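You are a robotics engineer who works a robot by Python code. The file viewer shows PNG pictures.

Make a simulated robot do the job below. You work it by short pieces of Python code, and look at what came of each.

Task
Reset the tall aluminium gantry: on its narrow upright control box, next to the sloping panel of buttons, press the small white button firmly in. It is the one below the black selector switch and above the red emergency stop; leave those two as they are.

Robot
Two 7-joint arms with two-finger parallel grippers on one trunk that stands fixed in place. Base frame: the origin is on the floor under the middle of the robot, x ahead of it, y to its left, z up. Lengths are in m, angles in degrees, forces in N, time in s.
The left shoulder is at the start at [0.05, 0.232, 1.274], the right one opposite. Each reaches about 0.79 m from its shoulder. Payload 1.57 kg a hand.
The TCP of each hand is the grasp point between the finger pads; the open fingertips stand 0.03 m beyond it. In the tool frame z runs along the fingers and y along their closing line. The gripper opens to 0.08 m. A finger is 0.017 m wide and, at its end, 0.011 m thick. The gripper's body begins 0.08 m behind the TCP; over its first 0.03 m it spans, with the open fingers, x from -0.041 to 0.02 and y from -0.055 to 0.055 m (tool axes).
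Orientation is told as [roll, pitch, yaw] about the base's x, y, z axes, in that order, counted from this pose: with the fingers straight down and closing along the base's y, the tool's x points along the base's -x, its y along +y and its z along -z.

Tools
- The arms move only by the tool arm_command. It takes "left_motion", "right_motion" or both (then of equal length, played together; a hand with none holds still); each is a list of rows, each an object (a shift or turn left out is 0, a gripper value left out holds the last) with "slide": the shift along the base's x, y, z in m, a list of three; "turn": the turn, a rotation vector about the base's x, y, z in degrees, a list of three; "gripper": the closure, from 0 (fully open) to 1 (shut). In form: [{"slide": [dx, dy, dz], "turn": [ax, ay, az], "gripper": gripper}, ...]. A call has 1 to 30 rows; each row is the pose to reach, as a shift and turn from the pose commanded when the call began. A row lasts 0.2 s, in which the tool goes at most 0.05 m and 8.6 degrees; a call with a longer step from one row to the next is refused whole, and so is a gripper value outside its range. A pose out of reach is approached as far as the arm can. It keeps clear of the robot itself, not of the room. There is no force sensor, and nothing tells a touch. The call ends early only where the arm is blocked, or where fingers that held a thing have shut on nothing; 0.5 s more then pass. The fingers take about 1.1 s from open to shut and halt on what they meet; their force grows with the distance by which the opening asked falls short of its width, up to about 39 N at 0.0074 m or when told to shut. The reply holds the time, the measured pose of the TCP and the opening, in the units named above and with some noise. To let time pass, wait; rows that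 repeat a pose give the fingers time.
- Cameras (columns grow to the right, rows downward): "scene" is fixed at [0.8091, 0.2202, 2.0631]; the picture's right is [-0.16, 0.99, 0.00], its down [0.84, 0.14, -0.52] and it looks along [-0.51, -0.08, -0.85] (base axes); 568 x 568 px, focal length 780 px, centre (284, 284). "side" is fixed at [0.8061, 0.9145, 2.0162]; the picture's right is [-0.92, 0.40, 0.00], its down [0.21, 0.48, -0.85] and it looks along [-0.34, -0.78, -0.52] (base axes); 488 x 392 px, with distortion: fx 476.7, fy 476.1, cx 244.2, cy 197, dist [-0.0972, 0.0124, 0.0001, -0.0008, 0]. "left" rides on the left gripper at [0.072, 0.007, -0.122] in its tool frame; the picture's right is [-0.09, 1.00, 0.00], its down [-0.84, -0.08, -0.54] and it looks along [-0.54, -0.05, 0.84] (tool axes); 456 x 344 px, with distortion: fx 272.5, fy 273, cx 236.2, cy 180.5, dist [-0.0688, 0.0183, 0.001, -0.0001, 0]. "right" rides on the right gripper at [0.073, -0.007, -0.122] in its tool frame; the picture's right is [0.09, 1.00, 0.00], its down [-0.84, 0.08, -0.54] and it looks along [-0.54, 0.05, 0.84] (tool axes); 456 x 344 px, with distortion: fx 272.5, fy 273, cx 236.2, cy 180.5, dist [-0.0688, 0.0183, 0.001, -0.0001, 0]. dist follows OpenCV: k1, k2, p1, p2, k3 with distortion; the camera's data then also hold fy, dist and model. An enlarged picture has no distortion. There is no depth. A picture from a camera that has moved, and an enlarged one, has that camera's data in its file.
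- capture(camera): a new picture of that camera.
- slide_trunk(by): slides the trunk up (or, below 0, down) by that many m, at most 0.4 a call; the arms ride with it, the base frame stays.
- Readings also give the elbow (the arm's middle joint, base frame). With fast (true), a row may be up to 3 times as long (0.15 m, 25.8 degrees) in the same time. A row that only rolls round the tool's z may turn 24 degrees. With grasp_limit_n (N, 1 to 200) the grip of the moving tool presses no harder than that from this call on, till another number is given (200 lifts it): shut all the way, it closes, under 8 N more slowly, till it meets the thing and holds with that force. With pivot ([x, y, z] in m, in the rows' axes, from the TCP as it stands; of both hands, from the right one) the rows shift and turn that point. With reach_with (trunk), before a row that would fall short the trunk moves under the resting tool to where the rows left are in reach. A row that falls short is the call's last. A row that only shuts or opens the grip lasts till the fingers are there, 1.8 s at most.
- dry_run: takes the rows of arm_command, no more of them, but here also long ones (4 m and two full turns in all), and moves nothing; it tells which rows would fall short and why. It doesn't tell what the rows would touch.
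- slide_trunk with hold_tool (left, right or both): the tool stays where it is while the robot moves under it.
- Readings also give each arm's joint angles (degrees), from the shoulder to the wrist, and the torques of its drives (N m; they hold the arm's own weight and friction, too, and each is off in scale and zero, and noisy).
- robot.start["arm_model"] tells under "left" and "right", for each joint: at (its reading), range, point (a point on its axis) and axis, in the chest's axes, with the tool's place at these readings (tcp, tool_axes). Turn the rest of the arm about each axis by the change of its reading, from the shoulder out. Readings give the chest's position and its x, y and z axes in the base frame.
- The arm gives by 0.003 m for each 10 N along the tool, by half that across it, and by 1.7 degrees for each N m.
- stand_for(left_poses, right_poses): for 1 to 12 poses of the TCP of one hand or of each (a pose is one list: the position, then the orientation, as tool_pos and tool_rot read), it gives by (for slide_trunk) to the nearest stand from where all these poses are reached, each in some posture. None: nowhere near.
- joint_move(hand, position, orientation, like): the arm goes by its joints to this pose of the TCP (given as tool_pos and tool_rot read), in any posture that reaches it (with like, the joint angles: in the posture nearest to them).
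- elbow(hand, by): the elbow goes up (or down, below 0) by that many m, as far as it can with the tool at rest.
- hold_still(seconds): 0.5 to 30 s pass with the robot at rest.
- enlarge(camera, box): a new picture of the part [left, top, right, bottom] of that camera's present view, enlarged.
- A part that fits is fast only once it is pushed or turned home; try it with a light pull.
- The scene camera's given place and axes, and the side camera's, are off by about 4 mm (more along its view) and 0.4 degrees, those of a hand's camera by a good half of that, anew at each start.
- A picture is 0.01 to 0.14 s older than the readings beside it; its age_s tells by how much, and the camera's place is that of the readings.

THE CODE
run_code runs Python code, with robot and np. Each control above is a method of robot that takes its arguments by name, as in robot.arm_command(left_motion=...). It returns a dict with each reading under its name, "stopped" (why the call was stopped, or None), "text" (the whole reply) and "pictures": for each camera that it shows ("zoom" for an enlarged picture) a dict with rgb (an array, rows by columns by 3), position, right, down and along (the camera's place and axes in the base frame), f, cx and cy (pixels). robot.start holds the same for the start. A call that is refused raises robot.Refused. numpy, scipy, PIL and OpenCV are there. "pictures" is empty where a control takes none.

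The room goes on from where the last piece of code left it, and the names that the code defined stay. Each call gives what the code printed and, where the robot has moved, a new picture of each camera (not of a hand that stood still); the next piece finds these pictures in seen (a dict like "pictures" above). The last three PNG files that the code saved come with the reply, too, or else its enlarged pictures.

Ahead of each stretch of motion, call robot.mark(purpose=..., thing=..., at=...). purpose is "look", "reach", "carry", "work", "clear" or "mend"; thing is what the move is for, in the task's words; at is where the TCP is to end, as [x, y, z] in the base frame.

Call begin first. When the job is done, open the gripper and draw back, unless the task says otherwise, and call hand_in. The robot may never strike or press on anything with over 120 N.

Request:
begin()

```text
The code runs in /workdir/runs/start0.
t: 0.0
left_tool_pos: [0.365, 0.3028, 1.4803]
left_tool_rot: [-0.1, -0.2, -0.1]
left_grip_width: 0.08
left_joint angles: [164.7, -10.9, 140.3, 58.1, -160.0, -115.2, -28.5]
left_joint torques: [6.58, -0.26, -0.97, -3.05, 0.09, -0.04, 0.0]
left_elbow: [0.1395, 0.192, 1.5545]
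right_tool_pos: [0.282, -0.0367, 1.4804]
right_tool_rot: [0.0, 0.0, 0.0]
right_grip_width: 0.0801
right_joint angles: [161.7, 6.7, -109.8, 63.1, -21.6, 115.2, -120.4]
right_joint torques: [4.92, 3.45, 2.3, -3.15, 0.01, -0.01, 0.02]
right_elbow: [0.1503, -0.2496, 1.5522]
trunk travel left (down, up): [-0.443, 0.0]
chest position: [0.0004, -0.0002, 1.274]
chest axes: [[1.0, 0.0, 0.0], [0.0, 1.0, 0.0], [0.0, 0.0, 1.0]]
at 0 s; pictures: scene, right, left, side
```

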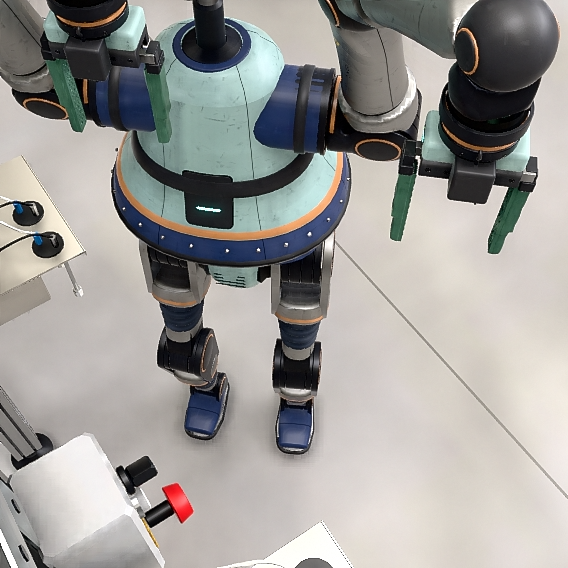

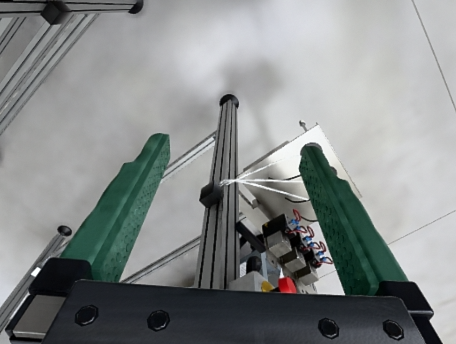

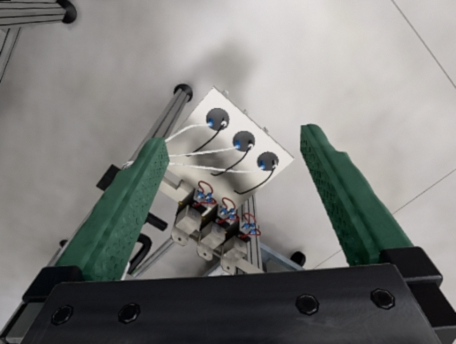

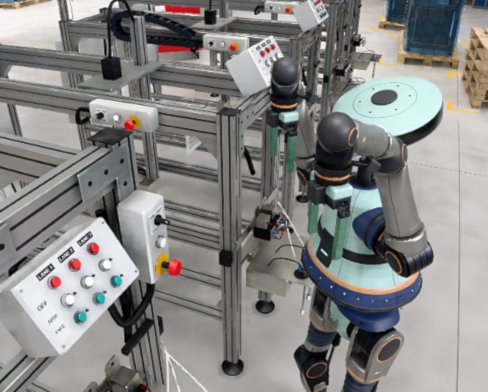

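```python
from PIL import Image
import json
print(robot.start.keys())
for k,p in robot.start['pictures'].items():
    print(k,{a:b for a,b in p.items() if a!='rgb'})
print(robot.start['arm_model'])
z1=robot.enlarge(camera='side',box=[105,180,205,290])['pictures']['zoom']
z2=robot.enlarge(camera='scene',box=[70,428,210,568])['pictures']['zoom']
z3=robot.enlarge(camera='side',box=[0,150,240,392])['pictures']['zoom']
for z in (z1,z2,z3):
    print(z['rgb'].shape,{a:b for a,b in z.items() if a!='rgb'})
```

```text
dict_keys(['stopped', 'text', 't', 'left_tool_pos', 'left_tool_rot', 'left_grip_width', 'left_joint angles', 'left_joint torques', 'left_elbow', 'right_tool_pos', 'right_tool_rot', 'right_grip_width', 'right_joint angles', 'right_joint torques', 'right_elbow', 'trunk travel left (down, up)', 'chest position', 'chest axes', 'pictures', 'arm_model'])
scene {'position': array([0.8091, 0.2202, 2.0631]), 'right': array([-0.1613,  0.9869,  0.    ]), 'down': array([ 0.8431,  0.1378, -0.5197]), 'along': array([-0.5129, -0.0838, -0.8543]), 'f': 780.3, 'cx': 284.0, 'cy': 284.0, 'age_s': 0.111}
right {'position': array([ 0.208 , -0.044 ,  1.6007]), 'right': array([-9.220e-02,  9.958e-01,  6.000e-04]), 'down': array([0.837 , 0.0772, 0.5418]), 'along': array([ 0.5395,  0.0504, -0.8405]), 'f': 272.5, 'cx': 236.2, 'cy': 180.5, 'fy': 273.0, 'dist': array([-0.0688,  0.0183,  0.001 , -0.0001,  0.    ]), 'model': 'radial', 'age_s': 0.05}
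left {'position': array([0.2925, 0.3088, 1.6004]), 'right': array([9.070e-02, 9.958e-01, 5.000e-04]), 'down': array([ 0.8358, -0.0764,  0.5437]), 'along': array([ 0.5415, -0.0489, -0.8393]), 'f': 272.5, 'cx': 236.2, 'cy': 180.5, 'fy': 273.0, 'dist': array([-0.0688,  0.0183,  0.001 , -0.0001,  0.    ]), 'model': 'radial', 'age_s': 0.038}
side {'position': array([0.8061, 0.9145, 2.0162]), 'right': array([-0.9154,  0.4026,  0.    ]), 'down': array([ 0.2112,  0.4801, -0.8514]), 'along': array([-0.3428, -0.7793, -0.5245]), 'f': 476.7, 'cx': 244.2, 'cy': 197.0, 'fy': 476.1, 'dist': array([-0.0972,  0.0124,  0.0001, -0.0008,  0.    ]), 'model': 'radial', 'age_s': 0.06}
{'left': {'at': [164.71, -10.88, 140.31, 58.06, -159.97, -115.17, -28.54], 'range': [[-66.0, 170.0], [-23.0, 147.0], [-147.0, 147.0], [2.0, 144.0], [-164.0, 164.0], [-115.0, 115.0], [-172.0, 172.0]], 'point': [[0.05, 0.1677, 0.0], [0.05, 0.2321, 0.0], [0.0729, 0.2154, 0.0837], [0.1418, 0.1891, 0.2772], [0.2104, 0.2186, 0.3332], [0.3642, 0.3024, 0.4161], [0.3644, 0.3024, 0.3611]], 'axis': [[0.0, -1.0, 0.0], [-0.9646, 0.0, 0.2637], [-0.259, 0.1887, -0.9473], [-0.5777, 0.7557, 0.3085], [-0.7939, -0.4323, -0.4275], [0.4778, -0.8785, 0.0012], [-0.0028, -0.0002, 1.0]], 'slides': [False, False, False, False, False, False, False], 'tcp': [0.3648, 0.3025, 0.2061], 'tool_axes': [[-1.0, 0.0, -0.0028], [0.0, 1.0, 0.0002], [0.0028, 0.0002, -1.0]]}, 'right': {'at': [161.69, 6.74, -109.77, 63.08, -21.63, 115.16, -120.44], 'range': [[-66.0, 170.0], [-23.0, 147.0], [-147.0, 147.0], [2.0, 144.0], [-164.0, 164.0], [-115.0, 115.0], [-172.0, 172.0]], 'point': [[0.05, -0.1677, 0.0], [0.05, -0.2321, 0.0], [0.0776, -0.2425, 0.0833], [0.149, -0.248, 0.2776], [0.1932, -0.1874, 0.3333], [0.282, -0.0362, 0.4157], [0.2821, -0.0362, 0.3607]],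 'axis': [[0.0, -1.0, 0.0], [0.9493, 0.0, -0.3142], [0.312, -0.1174, 0.9428], [-0.8809, 0.3359, 0.3334], [0.4585, 0.7801, 0.4256], [-0.8621, 0.5068, -0.0002], [0.0004, 0.0003, -1.0]], 'slides': [False, False, False, False, False, False, False], 'tcp': [0.2821, -0.0361, 0.2057], 'tool_axes': [[-1.0, 0.0002, -0.0004], [0.0002, 1.0, 0.0003], [0.0004, 0.0003, -1.0]]}}
(392, 488, 3) {'position': array([0.8061, 0.9145, 2.0162]), 'right': array([-0.9154,  0.4026,  0.    ]), 'down': array([ 0.2112,  0.4801, -0.8514]), 'along': array([-0.3428, -0.7793, -0.5245]), 'f': 1676.8, 'cx': 560.5, 'cy': 60.3, 'age_s': 0.06}
(568, 568, 3) {'position': array([0.8091, 0.2202, 2.0631]), 'right': array([-0.1613,  0.9869,  0.    ]), 'down': array([ 0.8431,  0.1378, -0.5197]), 'along': array([-0.5129, -0.0838, -0.8543]), 'f': 3165.7, 'cx': 868.2, 'cy': -584.2, 'age_s': 0.111}
(392, 488, 3) {'position': array([0.8061, 0.9145, 2.0162]), 'right': array([-0.9154,  0.4026,  0.    ]), 'down': array([ 0.2112,  0.4801, -0.8514]), 'along': array([-0.3428, -0.7793, -0.5245]), 'f': 740.7, 'cx': 403.0, 'cy': 74.9, 'age_s': 0.06}
at 0 s; pictures: 002_zoom.png, 003_zoom.png, 004_zoom.png
```

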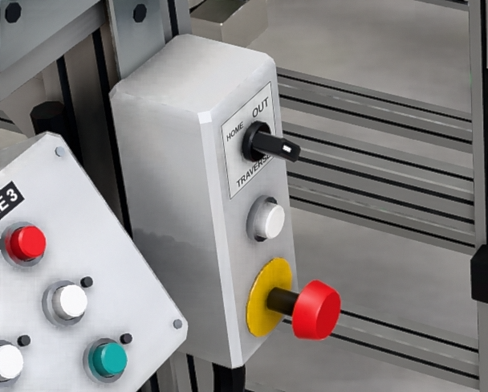

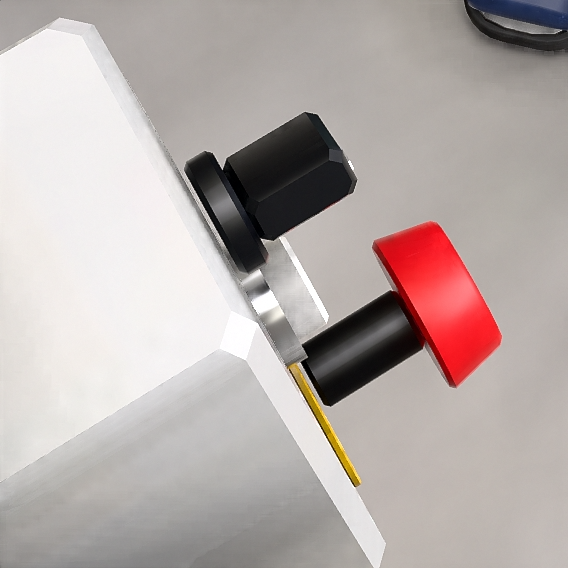

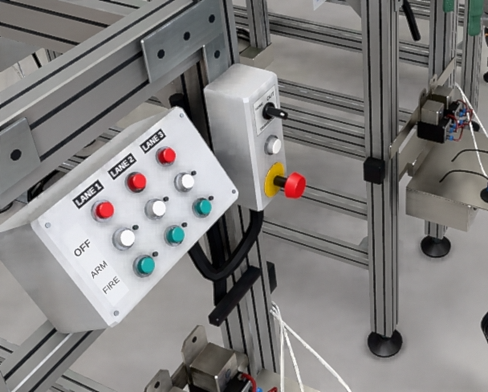

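```python
def ray(p,u,v):
    d=np.array(p['along'])+np.array(p['right'])*(u-p['cx'])/p['f']+np.array(p['down'])*(v-p['cy'])/p.get('fy',p['f'])
    return np.array(p['position']),d/np.linalg.norm(d)
def tri(*rs):
    A=np.zeros((3,3));b=np.zeros(3)
    for o,d in rs:
        M=np.eye(3)-np.outer(d,d);A+=M;b+=M@o
    x=np.linalg.solve(A,b)
    return x,[np.linalg.norm(np.cross(x-o,d)) for o,d in rs]
def proj(p,x):
    d=np.array(x)-p['position'];z=d@p['along']
    return np.array([p['cx']+p['f']*(d@p['right'])/z,p['cy']+p.get('fy',p['f'])*(d@p['down'])/z])
np.set_printoptions(precision=4,suppress=True)
for n,a,b in [('white',(273,220),(306,278)),('red',(324,316),(472,282)),('sel',(294,153),(342,155)),('corner near',(206,117),(238,335)),('corner far',(270,59),(72,24))]:
    print(n,tri(ray(z1,*a),ray(z2,*b)))
z4=robot.enlarge(camera='side',box=[135,205,195,255])['pictures']['zoom']
z5=robot.enlarge(camera='side',box=[135,235,195,285])['pictures']['zoom']
z6=robot.enlarge(camera='scene',box=[0,368,200,568])['pictures']['zoom']
```

```text
white (array([0.6324, 0.0675, 1.3768]), [np.float64(0.0012103814552608168), np.float64(0.0012103814552608836)])
red (array([0.6109, 0.0921, 1.3107]), [np.float64(0.0004034116602348325), np.float64(0.0004034116602347062)])
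sel (array([0.6192, 0.0806, 1.4319]), [np.float64(0.0027028467226539684), np.float64(0.00270284672265413)])
corner near (array([0.6679, 0.0785, 1.4704]), [np.float64(0.0019719970025005914), np.float64(0.001971997002500648)])
corner far (array([0.6152, 0.0304, 1.4707]), [np.float64(0.001094050365113538), np.float64(0.0010940503651136028)])
at 0 s; pictures: 005_zoom.png, 006_zoom.png, 007_zoom.png
```

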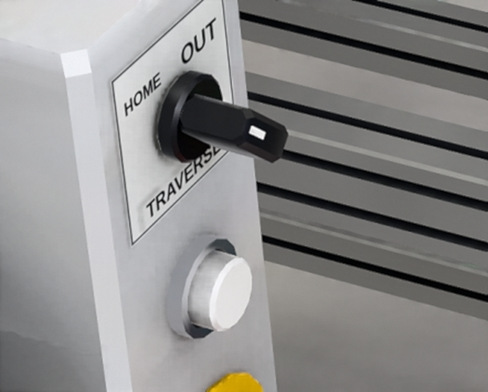

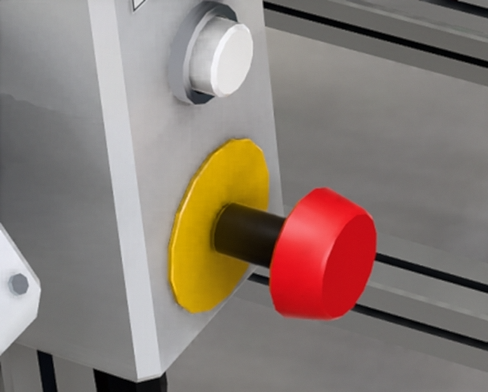

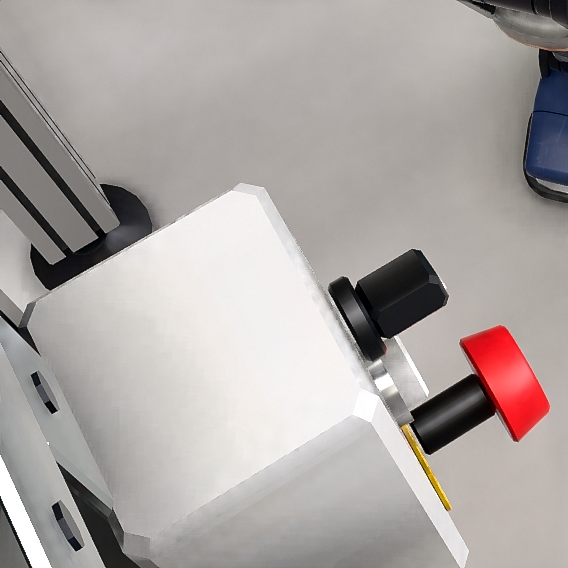

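```python
def onz(p,u,v,z):
    o,d=ray(p,u,v);return o+d*(z-o[2])/d[2]
pts=[onz(z6,*q,1.473) for q in [(256,196),(358,390),(233,190),(37,302),(351,415),(150,537)]]
for p in pts: print(p)
for a,b in [(0,1),(2,3),(4,5)]:
    d=pts[b]-pts[a];print(np.degrees(np.arctan2(d[1],d[0])),np.linalg.norm(d))
print(tri(ray(z4,231,294),ray(z2,305,275)))
print(tri(ray(z5,349,266),ray(z2,471,279)))
print(tri(ray(z4,76,63),ray(z2,238,335)))
z7=robot.enlarge(camera='scene',box=[190,468,370,568])['pictures']['zoom']
z8=robot.enlarge(camera='side',box=[60,130,330,392])['pictures']['zoom']
from scipy.spatial.transform import Rotation as R
print(robot.stand_for(left_poses=[[0.612,0.09,1.377,0,-90,-47.6],[0.56,0.147,1.377,0,-90,-47.6]])['text'])
```

```text
[0.6194 0.0338 1.473 ]
[0.6671 0.0762 1.473 ]
[0.6187 0.027  1.473 ]
[ 0.658  -0.0161  1.473 ]
[0.6738 0.0761 1.473 ]
[0.7123 0.0334 1.473 ]
41.57233784445724 0.06379277567859783
-47.66125040459958 0.05836361981568505
-47.945155677808216 0.057479283114610785
(array([0.6311, 0.0666, 1.3745]), [np.float64(0.0012409009695347308), np.float64(0.0012409009695348242)])
(array([0.6089, 0.0915, 1.3094]), [np.float64(0.0013409629345009246), np.float64(0.0013409629345008385)])
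(array([0.6684, 0.0785, 1.4707]), [np.float64(0.00162230894645799), np.float64(0.00162230894645813)])
by: 0.0
at 0 s; pictures: scene, side, 008_zoom.png, 009_zoom.png
```

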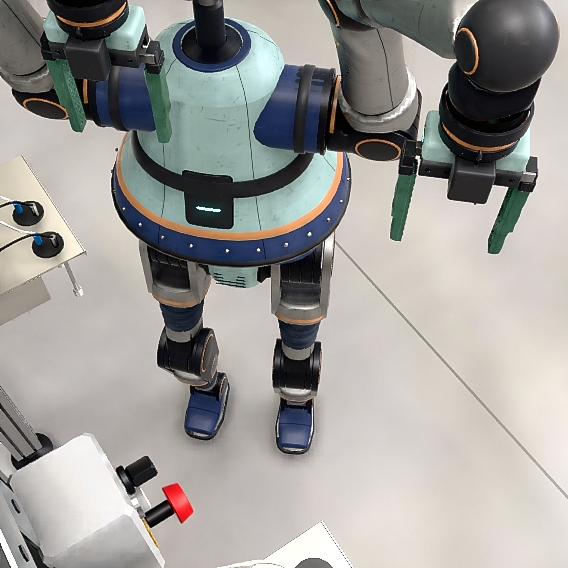

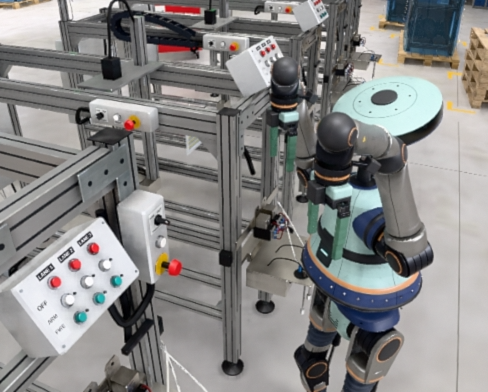

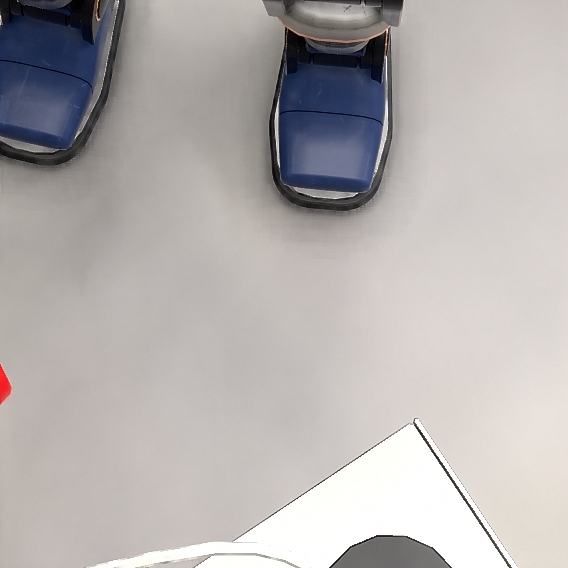

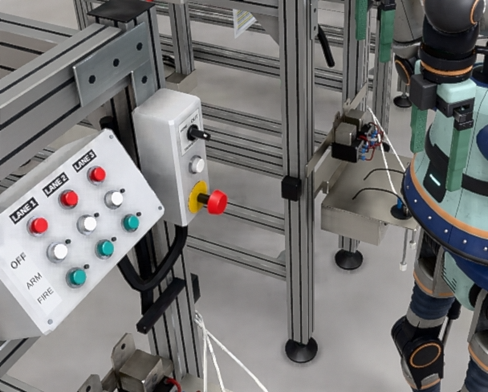

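```python
B=np.array([0.6315,0.067,1.375]); yaw=-47.9
a=np.array([np.cos(np.radians(yaw)),np.sin(np.radians(yaw)),0]); lat=np.array([-a[1],a[0],0]); up=np.array([0,0,1.])
def loc(x): d=np.array(x)-B; return np.array([d@a,d@lat,d@up])
o,d=ray(z1,187,325)
for s in np.arange(0.85,1.12,0.03):
    x=o+d*s;print(round(s,2),loc(x),proj(robot.start['pictures']['scene'],x))
R0=np.diag([-1.,1,-1])
def Rm(rpy): return R.from_euler('xyz',rpy,degrees=True)
p0=np.array(robot.start['left_tool_pos']); r0=Rm(robot.start['left_tool_rot'])
rg=Rm([0,-90,yaw]); print(rg.as_matrix()@R0)
rv=(rg*r0.inv()).as_rotvec(degrees=True); print(rv,np.linalg.norm(rv))
P1=B-a*0.095
c1=p0+np.array([0.06,-0.01,-0.05]); c2=P1-a*0.09
N=18
rows=[]
for i in range(1,N+1):
    t=i/N; s=0.5*t+0.5*(3*t*t-2*t**3)
    p=(1-s)**3*p0+3*s*(1-s)**2*c1+3*s*s*(1-s)*c2+s**3*P1
    tr=min(1,i/(N-2)); sr=0.5*tr+0.5*(3*tr*tr-2*tr**3)
    rows.append({'slide':(p-p0).tolist(),'turn':(rv*sr).tolist(),'gripper':min(1,i/10)})
print(robot.dry_run(left_motion=rows)['text'])
print(robot.dry_run(left_motion=rows+[{'slide':(B-a*0.02-p0).tolist(),'turn':rv.tolist()}])['text'])
```

```text
0.85 [-0.0872  0.1974  0.1009] [366.8285 622.1505]
0.88 [-0.0722  0.1798  0.0818] [333.2427 616.0581]
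0.91 [-0.0572  0.1621  0.0627] [301.9343 610.3787]
0.94 [-0.0422  0.1445  0.0437] [272.6792 605.0719]
0.97 [-0.0273  0.1268  0.0246] [245.2819 600.102 ]
1.0 [-0.0123  0.1092  0.0055] [219.5708 595.438 ]
1.03 [ 0.0027  0.0915 -0.0135] [195.3949 591.0525]
1.06 [ 0.0177  0.0738 -0.0326] [172.6207 586.9213]
1.09 [ 0.0327  0.0562 -0.0517] [151.1297 583.0228]
1.12 [ 0.0477  0.0385 -0.0707] [130.8164 579.338 ]
[[-0.      0.742   0.6704]
 [ 0.      0.6704 -0.742 ]
 [-1.      0.     -0.    ]]
[-37.3296 -84.0409 -37.3129] 99.2402026899071
left hand would fall short: row 18 (row 18: the arm would meet the robot's body; short by 0.007 m and 0.0 degrees; another posture of the arm reaches the last pose; with reach_with the robot looks for a place from which the rows are in reach)
left hand would fall short: row 18, 19 (row 18: the arm would meet the robot's body; short by 0.007 m and 0.0 degrees; another posture of the arm reaches the last pose; with reach_with the robot looks for a place from which the rows are in reach)
at 0 s; pictures: scene, side
```

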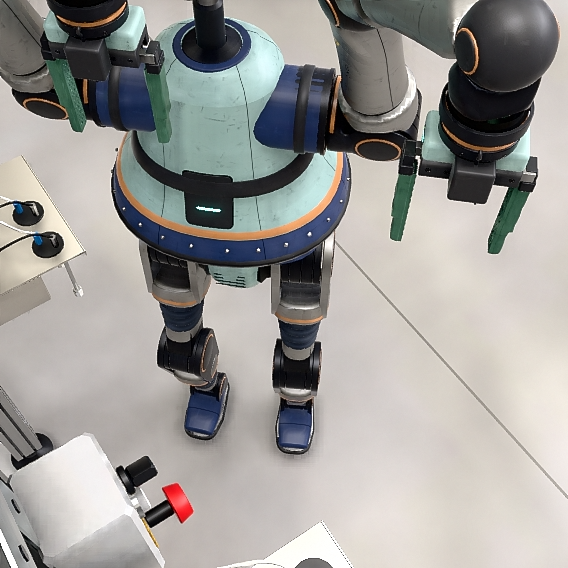

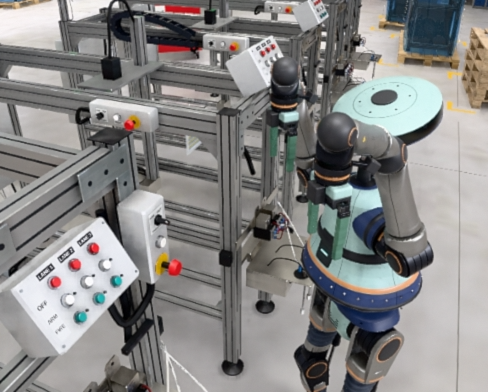

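```python
from scipy.optimize import least_squares
M=robot.start['arm_model']['left']; chest=np.array(robot.start['chest position'])
q0=np.array(M['at']); rng=np.array(M['range'])
def fk(q,ch=chest):
    Rr=np.eye(3);t=np.zeros(3);P=[]
    for i in range(7):
        p=np.array(M['point'][i]);ax=np.array(M['axis'][i]);ax=ax/np.linalg.norm(ax)
        P.append(Rr@p+t+ch)
        Ri=R.from_rotvec(ax*np.radians(q[i]-q0[i])).as_matrix()
        t=Rr@(p-Ri@p)+t;Rr=Rr@Ri
    return Rr@np.array(M['tcp'])+t+ch,Rr@np.array(M['tool_axes']).T,P
def ik(p,Rt,qs,w=1e-5):
    def f(q):
        x,Rr,_=fk(q)
        return np.r_[x-p,0.3*R.from_matrix(Rr@Rt.T).as_rotvec(),w*(q-qs)]
    r=least_squares(f,np.clip(qs,rng[:,0]+1,rng[:,1]-1),bounds=(rng[:,0],rng[:,1]))
    return r.x,np.linalg.norm(r.fun[:6])
Rt=rg.as_matrix()@R0
rs=np.random.RandomState(0);sol=[]
for k in range(60):
    qs=q0 if k==0 else rs.uniform(rng[:,0],rng[:,1])
    q,e=ik(P1,Rt,qs)
    if e<2e-3: sol.append((np.linalg.norm(q-q0),q,fk(q)[2][3]))
for s in sorted(sol,key=lambda s:s[0]): print(round(s[0]),s[1].round(),s[2])
```

```text
152 [ 146.  -21.  147.  102.  -50.  -88. -118.] [0.2213 0.1349 1.4942]
153 [ 144.  -23.  145.  102.  -48.  -90. -116.] [0.224  0.1275 1.4887]
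246 [  66.  -23.   35.  102.   32. -102.  -43.] [0.3081 0.1274 1.1751]
255 [ 62. -18.  28. 102.  38. -98. -37.] [0.3091 0.1522 1.1564]
255 [ 62. -18.  28. 102.  38. -98. -37.] [0.3091 0.1524 1.1562]
273 [ 56.  -4.  15. 102.  51. -88. -26.] [0.3062 0.2177 1.1274]
280 [ 55.   2.  10. 102.  55. -83. -23.] [0.3033 0.2438 1.1223]
287 [ 54.   8.   5. 102.  60. -77. -19.] [0.2987 0.275  1.1204]
291 [ 54.  11.   2. 102.  62. -74. -18.] [0.2959 0.2909 1.1212]
299 [ -56.  123.   65.  102. -164.   -6.  -87.] [0.2011 0.468  1.3671]
299 [ -56.  123.   65.  102. -164.   -6.  -87.] [0.2011 0.468  1.3671]
301 [ 54.  20.  -5. 102.  68. -66. -13.] [0.2871 0.3321 1.129 ]
309 [ 130.   55. -122.  102. -138.   -8. -111.] [0.1979 0.4638 1.3817]
313 [ 56.  30. -14. 102.  74. -56. -10.] [0.2754 0.3746 1.147 ]
316 [ 57.  33. -18. 102.  76. -53.  -8.] [0.2711 0.3875 1.155 ]
318 [ 58.  35. -19. 102.  77. -52.  -8.] [0.2689 0.3939 1.1594]
334 [ 65.  46. -34. 102.  84. -39.  -5.] [0.2518 0.4341 1.1987]
336 [ 146.   45. -147.  102.  -99.  -22. -139.] [0.1866 0.4316 1.4434]
336 [ 66.  47. -37. 102.  85. -38.  -5.] [0.2496 0.4383 1.2045]
339 [ 68.  48. -40. 102.  87. -36.  -5.] [0.2466 0.4437 1.2125]
342 [ 70.  50. -43. 102.  88. -33.  -4.] [0.2436 0.4486 1.2207]
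350 [ 92.  58. -73. 102. -77.  18. 172.] [0.2226 0.4714 1.2851]
357 [ 115.   58. -102.  102.  -36.    7.  141.] [0.2073 0.4727 1.3413]
358 [ 118.   58. -106.  102.  -23.    7.  129.] [0.2054 0.4716 1.3489]
359 [ 83.  56. -61. 102.  97. -23.  -5.] [0.2296 0.4661 1.2621]
360 [ 121.   58. -110.  102.   -8.    6.  115.] [0.2036 0.4703 1.3564]
366 [-58. 123.  68. 102.   2.   6. 105.] [0.2026 0.4694 1.3609]
368 [-66. 121.  78. 102. -39.   8. 143.] [0.2077 0.4729 1.3396]
369 [146. -21. 147. 102. 130.  88.  62.] [0.2213 0.135  1.4943]
369 [146. -21. 147. 102. 130.  88.  62.] [0.2213 0.135  1.4943]
369 [146. -21. 147. 102. 130.  88.  62.] [0.2213 0.135  1.4943]
372 [ 93.  58. -75. 102. 105. -17.  -9.] [0.2215 0.4719 1.2887]
372 [144. -23. 145. 102. 132.  90.  64.] [0.224  0.1275 1.4886]
372 [144. -23. 145. 102. 132.  90.  64.] [0.224  0.1275 1.4886]
386 [ 134.   53. -128.  102.   57.   10.   56.] [0.1951 0.4587 1.3954]
394 [-35. 135.  34. 102.  80.  21.  41.] [0.187  0.4337 1.4405]
422 [ 117.   58. -105.  102.  151.   -7.  -46.] [0.2061 0.4721 1.3459]
439 [-61. 122.  72. 102. 164.  -6. -58.] [0.2045 0.4711 1.3525]
at 0 s; pictures: none, as the robot has not moved
```

```python
def plan(pitch,yw,gap=0.065,N=18,roll=0):
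    rg=Rm([0,pitch,yw]); zt=(rg.as_matrix()@R0)[:,2]
    rg=R.from_rotvec(zt*np.radians(roll))*rg
    rv=(rg*r0.inv()).as_rotvec(degrees=True)
    P1=B-a*gap-zt*0.03
    c1=p0+np.array([0.06,-0.02,-0.04]); c2=P1-a*0.07
    rows=[]
    for i in range(1,N+1):
        t=i/N; s=0.5*t+0.5*(3*t*t-2*t**3)
        p=(1-s)**3*p0+3*s*(1-s)**2*c1+3*s*s*(1-s)*c2+s**3*P1
        rows.append({'slide':(p-p0).tolist(),'turn':(rv*s).tolist(),'gripper':min(1,i/10)})
    ex=[{'slide':(P1+a*d-p0).tolist(),'turn':rv.tolist()} for d in (0.02,0.04,gap,gap+0.015,0.04,0.0,-0.03)]
    return rows,ex,P1,rg
for pitch,yw in [(-90,yaw),(-85,yaw),(-80,yaw),(-75,yaw),(-90,-55),(-85,-55),(-90,-40),(-80,-55)]:
    rows,ex,P,rg_=plan(pitch,yw)
    print(pitch,yw,robot.dry_run(left_motion=rows+ex)['text'].split('\n')[0])
    for d in (0,0.075):
        q,e=ik(P+a*d,rg_.as_matrix()@R0,np.array([146,-15,147,100,-50,-88,-118.]));print('   ',q.round(),round(e,4),fk(q)[2][3])
```

```text
-90 -47.9 left hand would fall short: row 18, 19, 20, 21, 22, 23, 24 (row 18: the arm would meet the robot's body; short by 0.009 m and 4.0 degrees; another posture of the arm reaches the last pose; with reach_with the robot looks for a place from which the rows are in reach)
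    [ 146.  -21.  147.  102.  -50.  -88. -118.] 0.0 [0.2213 0.1349 1.4942]
    [ 138.  -23.  147.   86.  -46.  -81. -111.] 0.0162 [0.2486 0.1269 1.4658]
-85 -47.9 left hand would fall short: row 19, 20, 21, 22, 23 (row 19: the arm would meet the robot's body; short by 0.02 m and 0.0 degrees; another posture of the arm reaches the last pose; with reach_with the robot looks for a place from which the rows are in reach)
    [ 148.  -21.  147.  101.  -56.  -85. -114.] 0.0 [0.2134 0.1348 1.5001]
    [ 140.  -23.  147.   85.  -52.  -77. -107.] 0.0139 [0.2415 0.1269 1.4729]
-80 -47.9 left hand would fall short: row 19, 20, 21, 22, 23 (row 19: the arm would meet the robot's body; short by 0.014 m and 0.0 degrees; another posture of the arm reaches the last pose; with reach_with the robot looks for a place from which the rows are in reach)
    [ 148.  -23.  144.   98.  -61.  -84. -109.] 0.0 [0.2094 0.1286 1.5002]
    [ 141.  -23.  147.   83.  -59.  -75. -103.] 0.0114 [0.2354 0.1269 1.4786]
-75 -47.9 left hand would fall short: row 19, 20, 21, 22, 23 (row 19: the arm would meet the robot's body; short by 0.007 m and 0.0 degrees; another posture of the arm reaches the last pose; with reach_with the robot looks for a place from which the rows are in reach)
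    [ 149.  -23.  144.   96.  -66.  -81. -105.] 0.0 [0.2047 0.1278 1.5031]
    [143. -23. 147.  80. -65. -72. -98.] 0.0086 [0.2305 0.1269 1.4829]
-90 -55 left hand would fall short: row 21, 22 (row 21: the arm would meet the robot's body; short by 0.022 m and 0.0 degrees; another posture of the arm reaches the last pose; with reach_with the robot looks for a place from which the rows are in reach)
    [ 142.  -17.  146.   95.  -55.  -93. -117.] 0.0 [0.2383 0.1579 1.4892]
    [ 136.  -21.  147.   83.  -48.  -85. -111.] 0.0 [0.2567 0.1348 1.4614]
-85 -55 left hand would fall short: row 21, 22 (row 21: the arm would meet the robot's body; short by 0.014 m and 0.0 degrees; another posture of the arm reaches the last pose; with reach_with the robot looks for a place from which the rows are in reach)
    [ 144.  -16.  146.   94.  -61.  -90. -114.] 0.0 [0.2306 0.1591 1.4962]
    [ 138.  -21.  147.   81.  -54.  -82. -107.] 0.0 [0.2512 0.1372 1.4685]
-90 -40 left hand would fall short: row 8, 9, 10, 11, 12, 13, 14, 15, 16, 17, 18, 19, 20, 21, 22, 23, 24, 25 (row 8: the arm would meet the robot's body; short by 0.024 m and 7.0 degrees; another posture of the arm reaches the last pose; with reach_with the robot looks for a place from which the rows are in reach)
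    [ 148.  -23.  147.  106.  -47.  -84. -118.] 0.0188 [0.2121 0.1269 1.4975]
    [ 139.  -23.  147.   87.  -45.  -76. -111.] 0.0426 [0.2449 0.1269 1.4696]
-80 -55 left hand would fall short: row 21, 22 (row 21: the arm would meet the robot's body; short by 0.004 m and 0.0 degrees; another posture of the arm reaches the last pose; with reach_with the robot looks for a place from which the rows are in reach)
    [ 144.  -19.  143.   91.  -64.  -89. -109.] 0.0 [0.2281 0.1499 1.4949]
    [ 139.  -21.  146.   78.  -60.  -80. -103.] 0.0 [0.2475 0.137  1.4721]
at 0 s; pictures: scene, side
```

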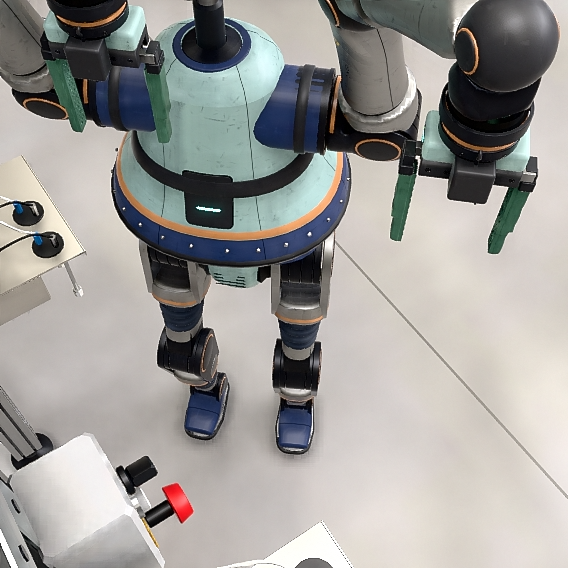

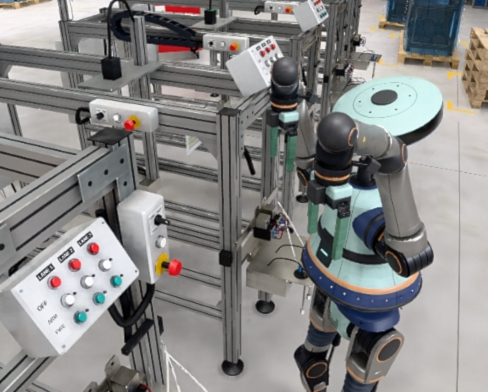

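```python
for pitch,yw in [(-90,-60),(-90,-62),(-90,-64),(-85,-59),(-85,-61),(-82,-59),(-80,-57),(-80,-59)]:
    rows,ex,P,rg_=plan(pitch,yw)
    ex.insert(4,{'slide':(P+a*0.088-p0).tolist(),'turn':ex[0]['turn']})
    print(pitch,yw,robot.dry_run(left_motion=rows+ex)['text'].split('\n')[0])
f1=robot.enlarge(camera='scene',box=[370,130,540,270])['pictures']['zoom']
f2=robot.enlarge(camera='left',box=[110,100,200,190])['pictures']['zoom']
f3=robot.enlarge(camera='side',box=[290,180,370,270])['pictures']['zoom']
```

```text
-90 -60 every row is in reach
-90 -62 every row is in reach
-90 -64 every row is in reach
-85 -59 every row is in reach
-85 -61 every row is in reach
-82 -59 every row is in reach
-80 -57 every row is in reach
-80 -59 every row is in reach
at 0 s; pictures: scene, side, 032_zoom.png, 033_zoom.png, 034_zoom.png
```

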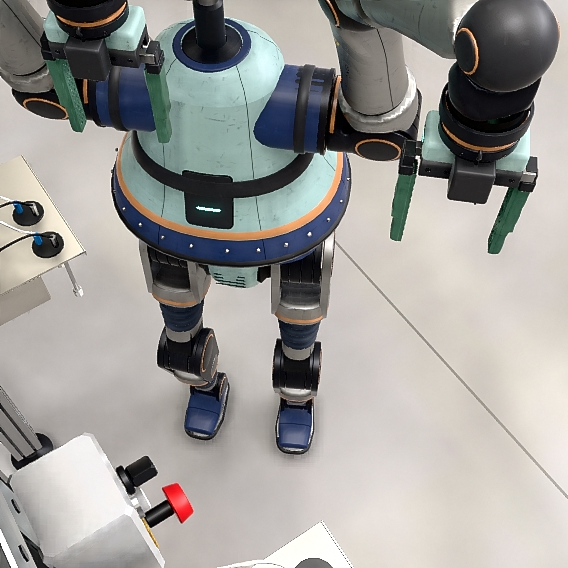

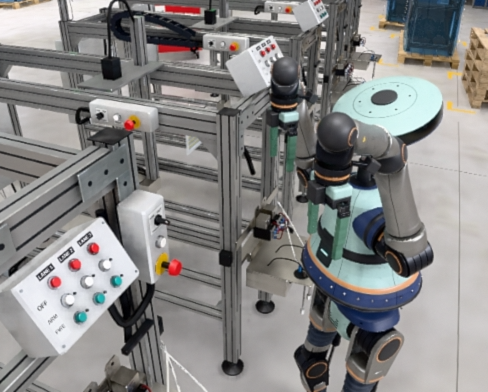

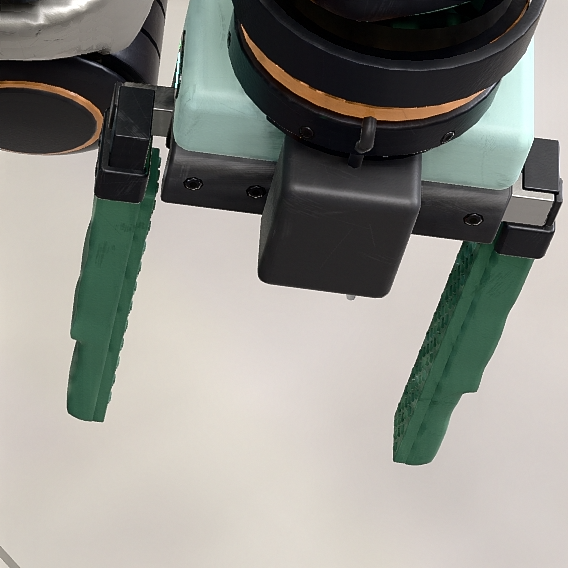

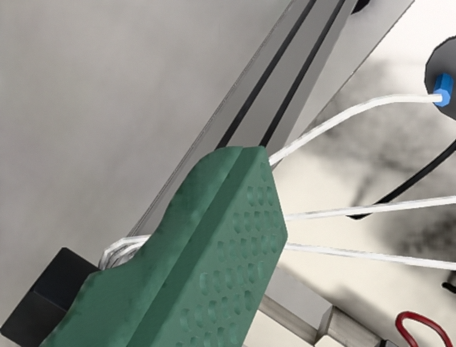

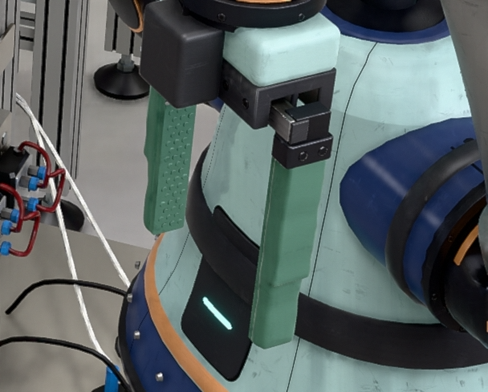

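```python
rows,ex,P1,rg=plan(-90,-60.3,gap=0.045,N=18)
zt=(rg.as_matrix()@R0)[:,2]
for r_ in rows[-6:]:
    rr=R.from_rotvec(r_['turn'],degrees=True)*r0
    print(loc(p0+r_['slide']+0.03*(rr.as_matrix()@R0)[:,2]))
txt=robot.dry_run(left_motion=rows+ex)['text'];print(txt)
if txt.startswith('every row'):
    robot.mark(purpose='reach',thing='small white button on the upright control box',at=P1.tolist())
    r=robot.arm_command(left_motion=rows);print(r['text'])
```

```text
[-0.1065  0.0025 -0.0006]
[-0.0887  0.0025 -0.0021]
[-0.0736  0.0021 -0.0025]
[-0.0614  0.0015 -0.0021]
[-0.0519  0.0007 -0.0012]
[-0.045 -0.     0.   ]
every row is in reach
t: 4.1
left_tool_pos: [0.5865, 0.1271, 1.3734]
left_tool_rot: [-121.8, -89.8, 61.8]
left_grip_width: 0.0001
left_joint angles: [138.0, -14.8, 146.7, 86.7, -56.5, -94.1, -114.2]
left_joint torques: [11.41, 0.93, -1.79, -2.75, 0.69, -0.3, -0.04]
left_elbow: [0.2538, 0.1682, 1.4753]
right_tool_pos: [0.2822, -0.0369, 1.4804]
right_tool_rot: [0.0, 0.0, 0.0]
right_grip_width: 0.0801
right_joint angles: [161.7, 6.7, -109.8, 62.9, -21.6, 115.3, -120.5]
right_joint torques: [4.62, 2.75, 2.39, -3.36, 0.03, 0.08, -0.02]
right_elbow: [0.1493, -0.2485, 1.5507]
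left joints allow a turn about the tool's z of: [50.0, -280.0]
trunk travel left (down, up): [-0.443, 0.0]
chest position: [0.0004, -0.0003, 1.2725]
chest axes: [[1.0, 0.0, -0.0001], [0.0, 1.0, 0.0001], [0.0001, -0.0001, 1.0]]
at 4 s; pictures: scene, left, side
```

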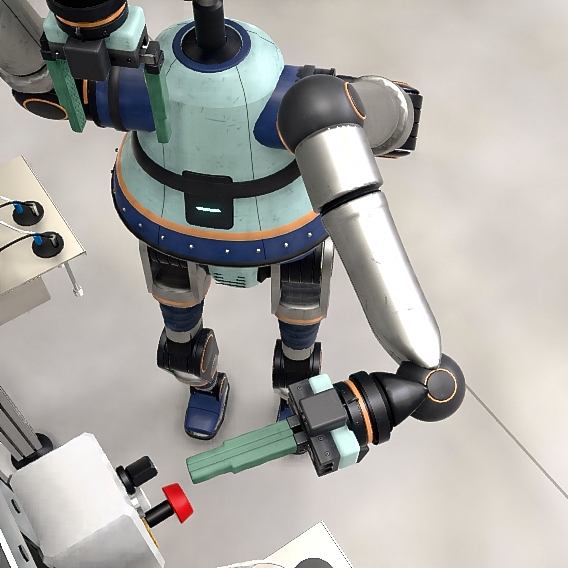

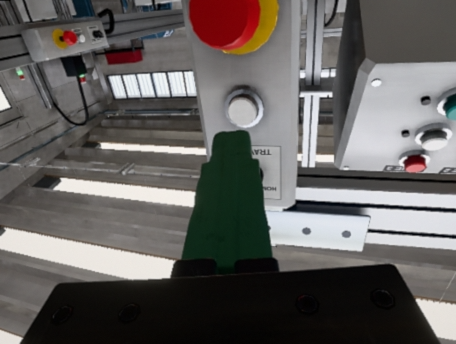

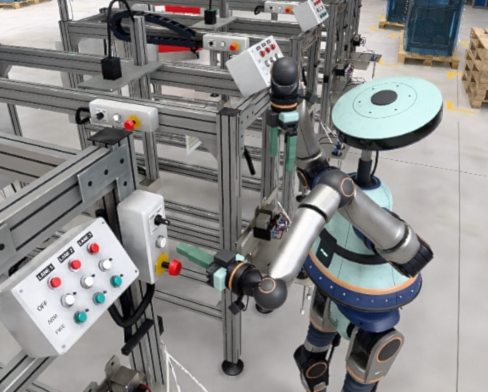

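```python
h1=robot.enlarge(camera='left',box=[190,75,290,150])['pictures']['zoom']
s1=robot.enlarge(camera='scene',box=[115,435,215,535])['pictures']['zoom']
d1=robot.enlarge(camera='side',box=[140,215,210,271])['pictures']['zoom']
tcp=np.array(r['left_tool_pos']);Rn=Rm(r['left_tool_rot']).as_matrix()@R0
tip=tcp+0.03*Rn[:,2];print(Rn,tip,loc(tip))
for p in (h1,s1,d1): print(proj(p,B),proj(p,tip),proj(p,tip+0.0085*up),proj(p,tip-0.0085*up))
```

```text
[[-0.0016  0.866   0.5   ]
 [-0.0031  0.5    -0.866 ]
 [-1.     -0.003   0.0018]] [0.6015 0.1011 1.3735] [-0.0454  0.0006 -0.0015]
[273.6249 221.275 ] [221.378  335.8546] [226.4173 390.6579] [216.052  277.9339]
[174.7801 338.8204] [432.0774 191.0478] [426.5891 173.9182] [437.4539 207.8284]
[159.1065 194.3394] [280.9865 235.0036] [279.08   213.5621] [282.8767 256.2622]
at 4 s; pictures: 039_zoom.png, 040_zoom.png, 041_zoom.png
```

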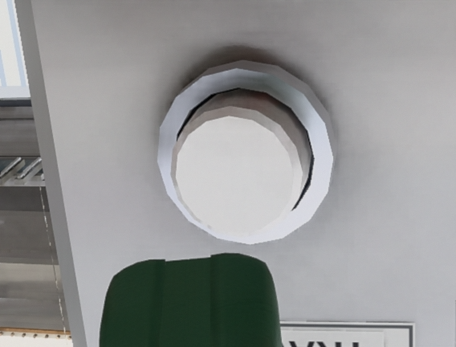

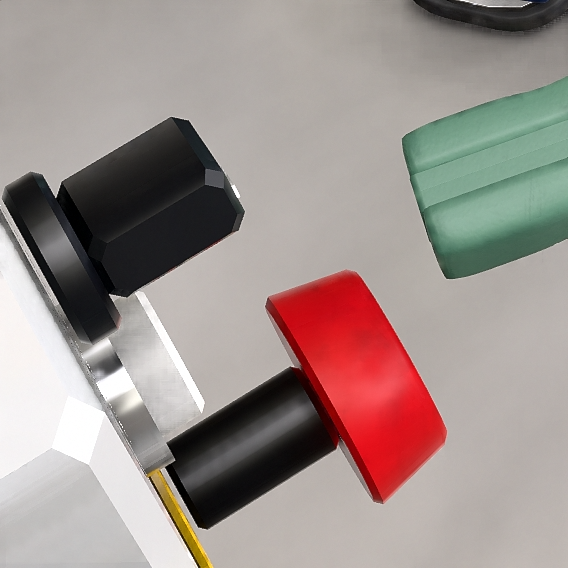

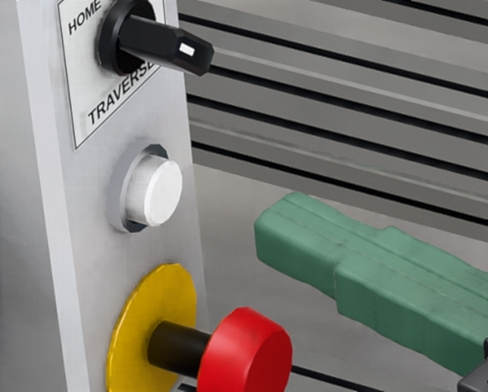

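```python
def corr(p,X,uv):
    o,d=ray(p,*uv); e=(X-o)-((X-o)@d)*d
    q=dict(p);q['position']=o+e;print('shift',e);return q
hc=corr(h1,tip-0.0085*up,(188,258)); sc=corr(s1,tip+0.0085*up,(424,208)); dc=corr(d1,tip+0.0085*up,(275,207))
rh,rs_,rd=ray(hc,235,177),ray(sc,174,347),ray(dc,164,193)
for n,rr in [('all',(rh,rs_,rd)),('h+s',(rh,rs_)),('s+d',(rs_,rd)),('h+d',(rh,rd))]:
    x,e=tri(*rr);print(n,x,loc(x),np.round(e,4))
B2,_=tri(rh,rs_,rd)
def onplane(p,u,v,X,n):
    o,d=ray(p,u,v);return o+d*((X-o)@n)/(d@n)
print('button width',loc(onplane(hc,176,172,B2,a)),loc(onplane(hc,294,180,B2,a)))
for n,uv in [('face a',(141,291)),('face b',(205,405)),('cap foot',(167,433)),('collar front',(174,457)),('collar foot',(146,473))]:
    print(n,loc(onz(sc,*uv,B2[2])))
for uv in [(402,140),(410,175),(422,210),(430,240),(446,277)]: print('finger',loc(onz(sc,*uv,tip[2]+0.007)))
```

```text
shift [0.0025 0.0025 0.0027]
shift [-0.005  -0.0006  0.0016]
shift [-0.0007  0.0015 -0.0017]
all [0.6281 0.0656 1.3706] [-0.0012 -0.0035 -0.0044] [0.0015 0.0017 0.0006]
h+s [0.6277 0.0659 1.3701] [-0.0018 -0.0036 -0.0049] [0.0016 0.0016]
s+d [0.6275 0.0655 1.3713] [-0.0016 -0.004  -0.0037] [0.001 0.001]
h+d [0.629  0.0654 1.3704] [-0.0005 -0.0029 -0.0046] [0.0007 0.0007]
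button width [-0.0012 -0.012  -0.0063] [-0.0012  0.0076 -0.0047]
face a [-0.002  -0.0158 -0.0044]
face b [-0.0021  0.0057 -0.0044]
cap foot [ 0.0049  0.0064 -0.0044]
collar front [ 0.0057  0.0103 -0.0044]
collar foot [ 0.0105  0.0101 -0.0044]
finger [-0.048  -0.0114  0.0055]
finger [-0.0463 -0.0058  0.0055]
finger [-0.0451  0.0002  0.0055]
finger [-0.0438  0.0051  0.0055]
finger [-0.043   0.0116  0.0055]
at 4 s; pictures: none, as the robot has not moved
```

```python
dl=np.array([0.0417+0.0105,-0.0012,-0.003])
adv=[0.008,0.018,0.028,0.036,0.041,0.045,0.048,0.0505,dl[0]]
prow=[{'slide':(a*d+(lat*dl[1]+up*dl[2])*min(1,d/0.028)).tolist()} for d in adv]
txt=robot.dry_run(left_motion=prow)['text'];print(txt)
if txt.startswith('every row'):
    robot.mark(purpose='work',thing='small white button on the upright control box',at=(tcp+prow[-1]['slide']).tolist())
    r2=robot.arm_command(left_motion=prow);print(r2['text'])
    Rn2=Rm(r2['left_tool_rot']).as_matrix()@R0
    print(loc(np.array(r2['left_tool_pos'])+0.03*Rn2[:,2]))
    h2=robot.enlarge(camera='left',box=[180,90,290,173])['pictures']['zoom']
    s2=robot.enlarge(camera='scene',box=[115,435,215,535])['pictures']['zoom']
    d2=robot.enlarge(camera='side',box=[140,215,210,271])['pictures']['zoom']
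```

```text
every row is in reach
t: 6.1
left_tool_pos: [0.6166, 0.0908, 1.3714]
left_tool_rot: [-53.5, -89.6, -6.7]
left_grip_width: 0.0001
left_joint angles: [133.6, -17.2, 147.6, 77.9, -52.8, -88.1, -110.2]
left_joint torques: [12.9, -0.9, -1.0, -5.4, 1.83, 0.37, -0.06]
left_elbow: [0.2679, 0.1568, 1.4571]
right_tool_pos: [0.2801, -0.0357, 1.4805]
right_tool_rot: [0.0, -0.1, 0.0]
right_grip_width: 0.0801
right_joint angles: [161.7, 6.7, -109.7, 62.9, -21.6, 115.3, -120.5]
right_joint torques: [4.84, 3.31, 2.5, -3.13, -0.02, -0.01, 0.01]
right_elbow: [0.1493, -0.2485, 1.5507]
left joints allow a turn about the tool's z of: [20.0, -280.0]
trunk travel left (down, up): [-0.443, 0.0]
chest position: [-0.0012, 0.0014, 1.274]
chest axes: [[1.0, 0.0, 0.0013], [0.0, 1.0, -0.0011], [-0.0013, 0.0011, 1.0]]
[ 0.0017 -0.0015 -0.0037]
at 6 s; pictures: scene, left, side, 044_zoom.png, 045_zoom.png, 046_zoom.png
```

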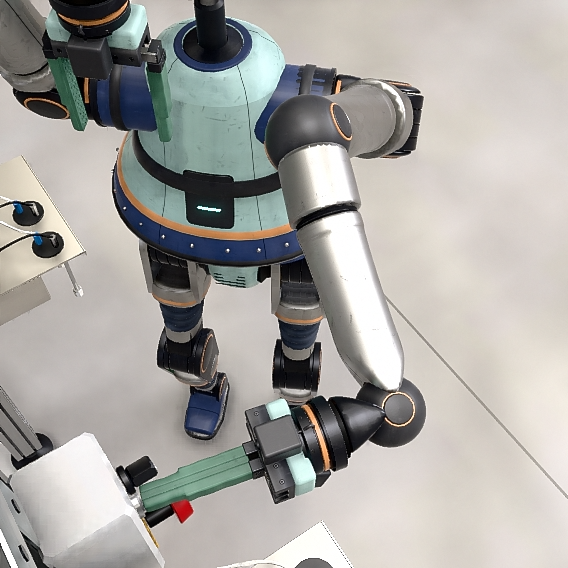

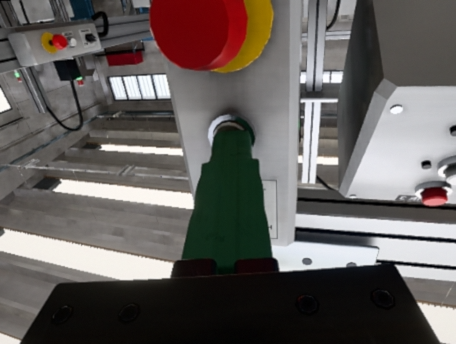

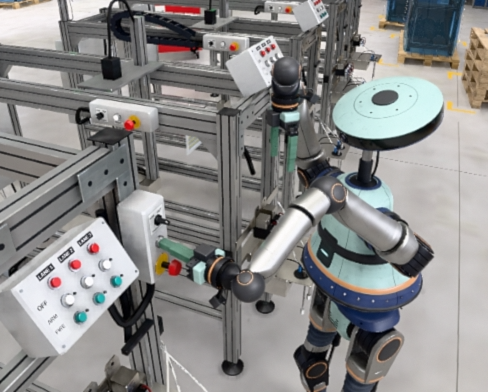

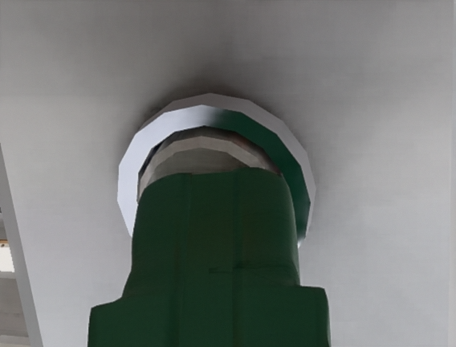

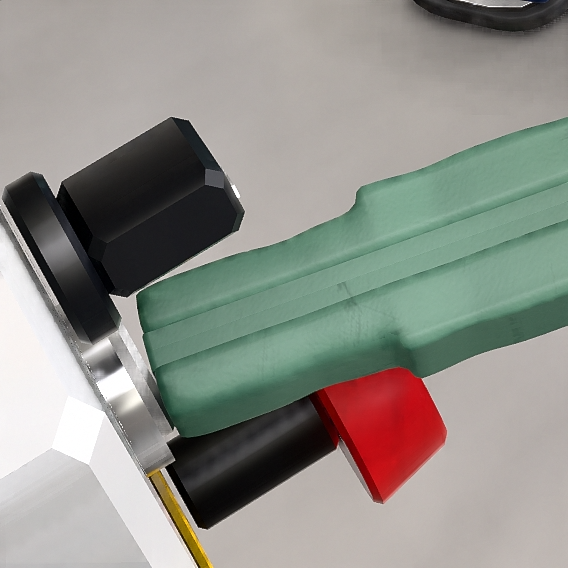

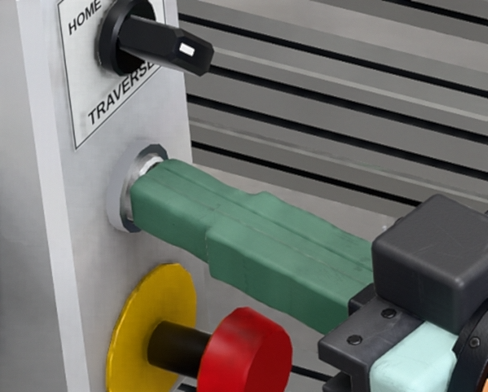

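```python
def force(ra,rb):
    q=np.array(rb['left_joint angles']);J=np.zeros((3,7))
    def tp(q): x,Rr,_=fk(q);return x+0.03*Rr[:,2]
    for i in range(7):
        e=np.zeros(7);e[i]=0.01;J[:,i]=(tp(q+e)-tp(q))/np.radians(0.01)
    dt=np.array(rb['left_joint torques'])-np.array(ra['left_joint torques'])
    F=np.linalg.lstsq(J.T,dt,rcond=None)[0];return np.array([F@a,F@lat,F@up])
print(force(r,r2))
print(loc(onz(sc,178,428,B2[2])),loc(onz(sc,202,412,B2[2])))
s2b=robot.enlarge(camera='scene',box=[122,478,162,518])['pictures']['zoom']
```

```text
[10.889   2.231   4.0354]
[ 0.0031  0.0066 -0.0044] [-0.0012  0.0064 -0.0044]
at 6 s; pictures: 048_zoom.png
```

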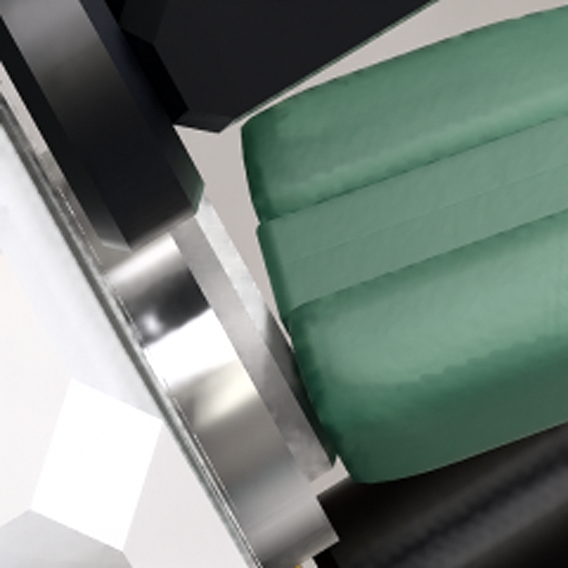

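```python
prow=[{'slide':(a*d).tolist()} for d in (0.002,0.004)]
txt=robot.dry_run(left_motion=prow)['text'];print(txt)
if txt.startswith('every row'):
    robot.mark(purpose='work',thing='small white button on the upright control box',at=(np.array(r2['left_tool_pos'])+a*0.004).tolist())
    r3=robot.arm_command(left_motion=prow);print(r3['text'])
    Rn3=Rm(r3['left_tool_rot']).as_matrix()@R0
    print(loc(np.array(r3['left_tool_pos'])+0.03*Rn3[:,2]),force(r,r3))
    s3=robot.enlarge(camera='scene',box=[122,478,162,518])['pictures']['zoom']
    h3=robot.enlarge(camera='left',box=[180,90,290,173])['pictures']['zoom']
```

```text
every row is in reach
t: 6.8
left_tool_pos: [0.6169, 0.0905, 1.3714]
left_tool_rot: [-54.2, -89.5, -6.2]
left_grip_width: 0.0001
left_joint angles: [133.3, -17.3, 147.5, 77.4, -52.8, -87.9, -109.9]
left_joint torques: [12.93, -2.22, -0.89, -6.15, 2.13, 0.8, -0.1]
left_elbow: [0.2676, 0.1544, 1.4589]
right_tool_pos: [0.2794, -0.0341, 1.4811]
right_tool_rot: [-0.1, -0.1, 0.0]
right_grip_width: 0.0801
right_joint angles: [161.7, 6.7, -109.7, 62.9, -21.6, 115.3, -120.5]
right_joint torques: [4.82, 3.33, 2.33, -3.09, -0.03, 0.02, 0.03]
right_elbow: [0.1493, -0.2485, 1.5507]
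left joints allow a turn about the tool's z of: [20.0, -280.0]
trunk travel left (down, up): [-0.443, 0.0]
chest position: [-0.0024, 0.0016, 1.2742]
chest axes: [[1.0, 0.0, 0.0023], [0.0, 1.0, -0.0019], [-0.0023, 0.0019, 1.0]]
[ 0.0021 -0.0016 -0.0038] [15.8193  3.0795  4.603 ]
at 7 s; pictures: scene, side, 051_zoom.png, 052_zoom.png
```

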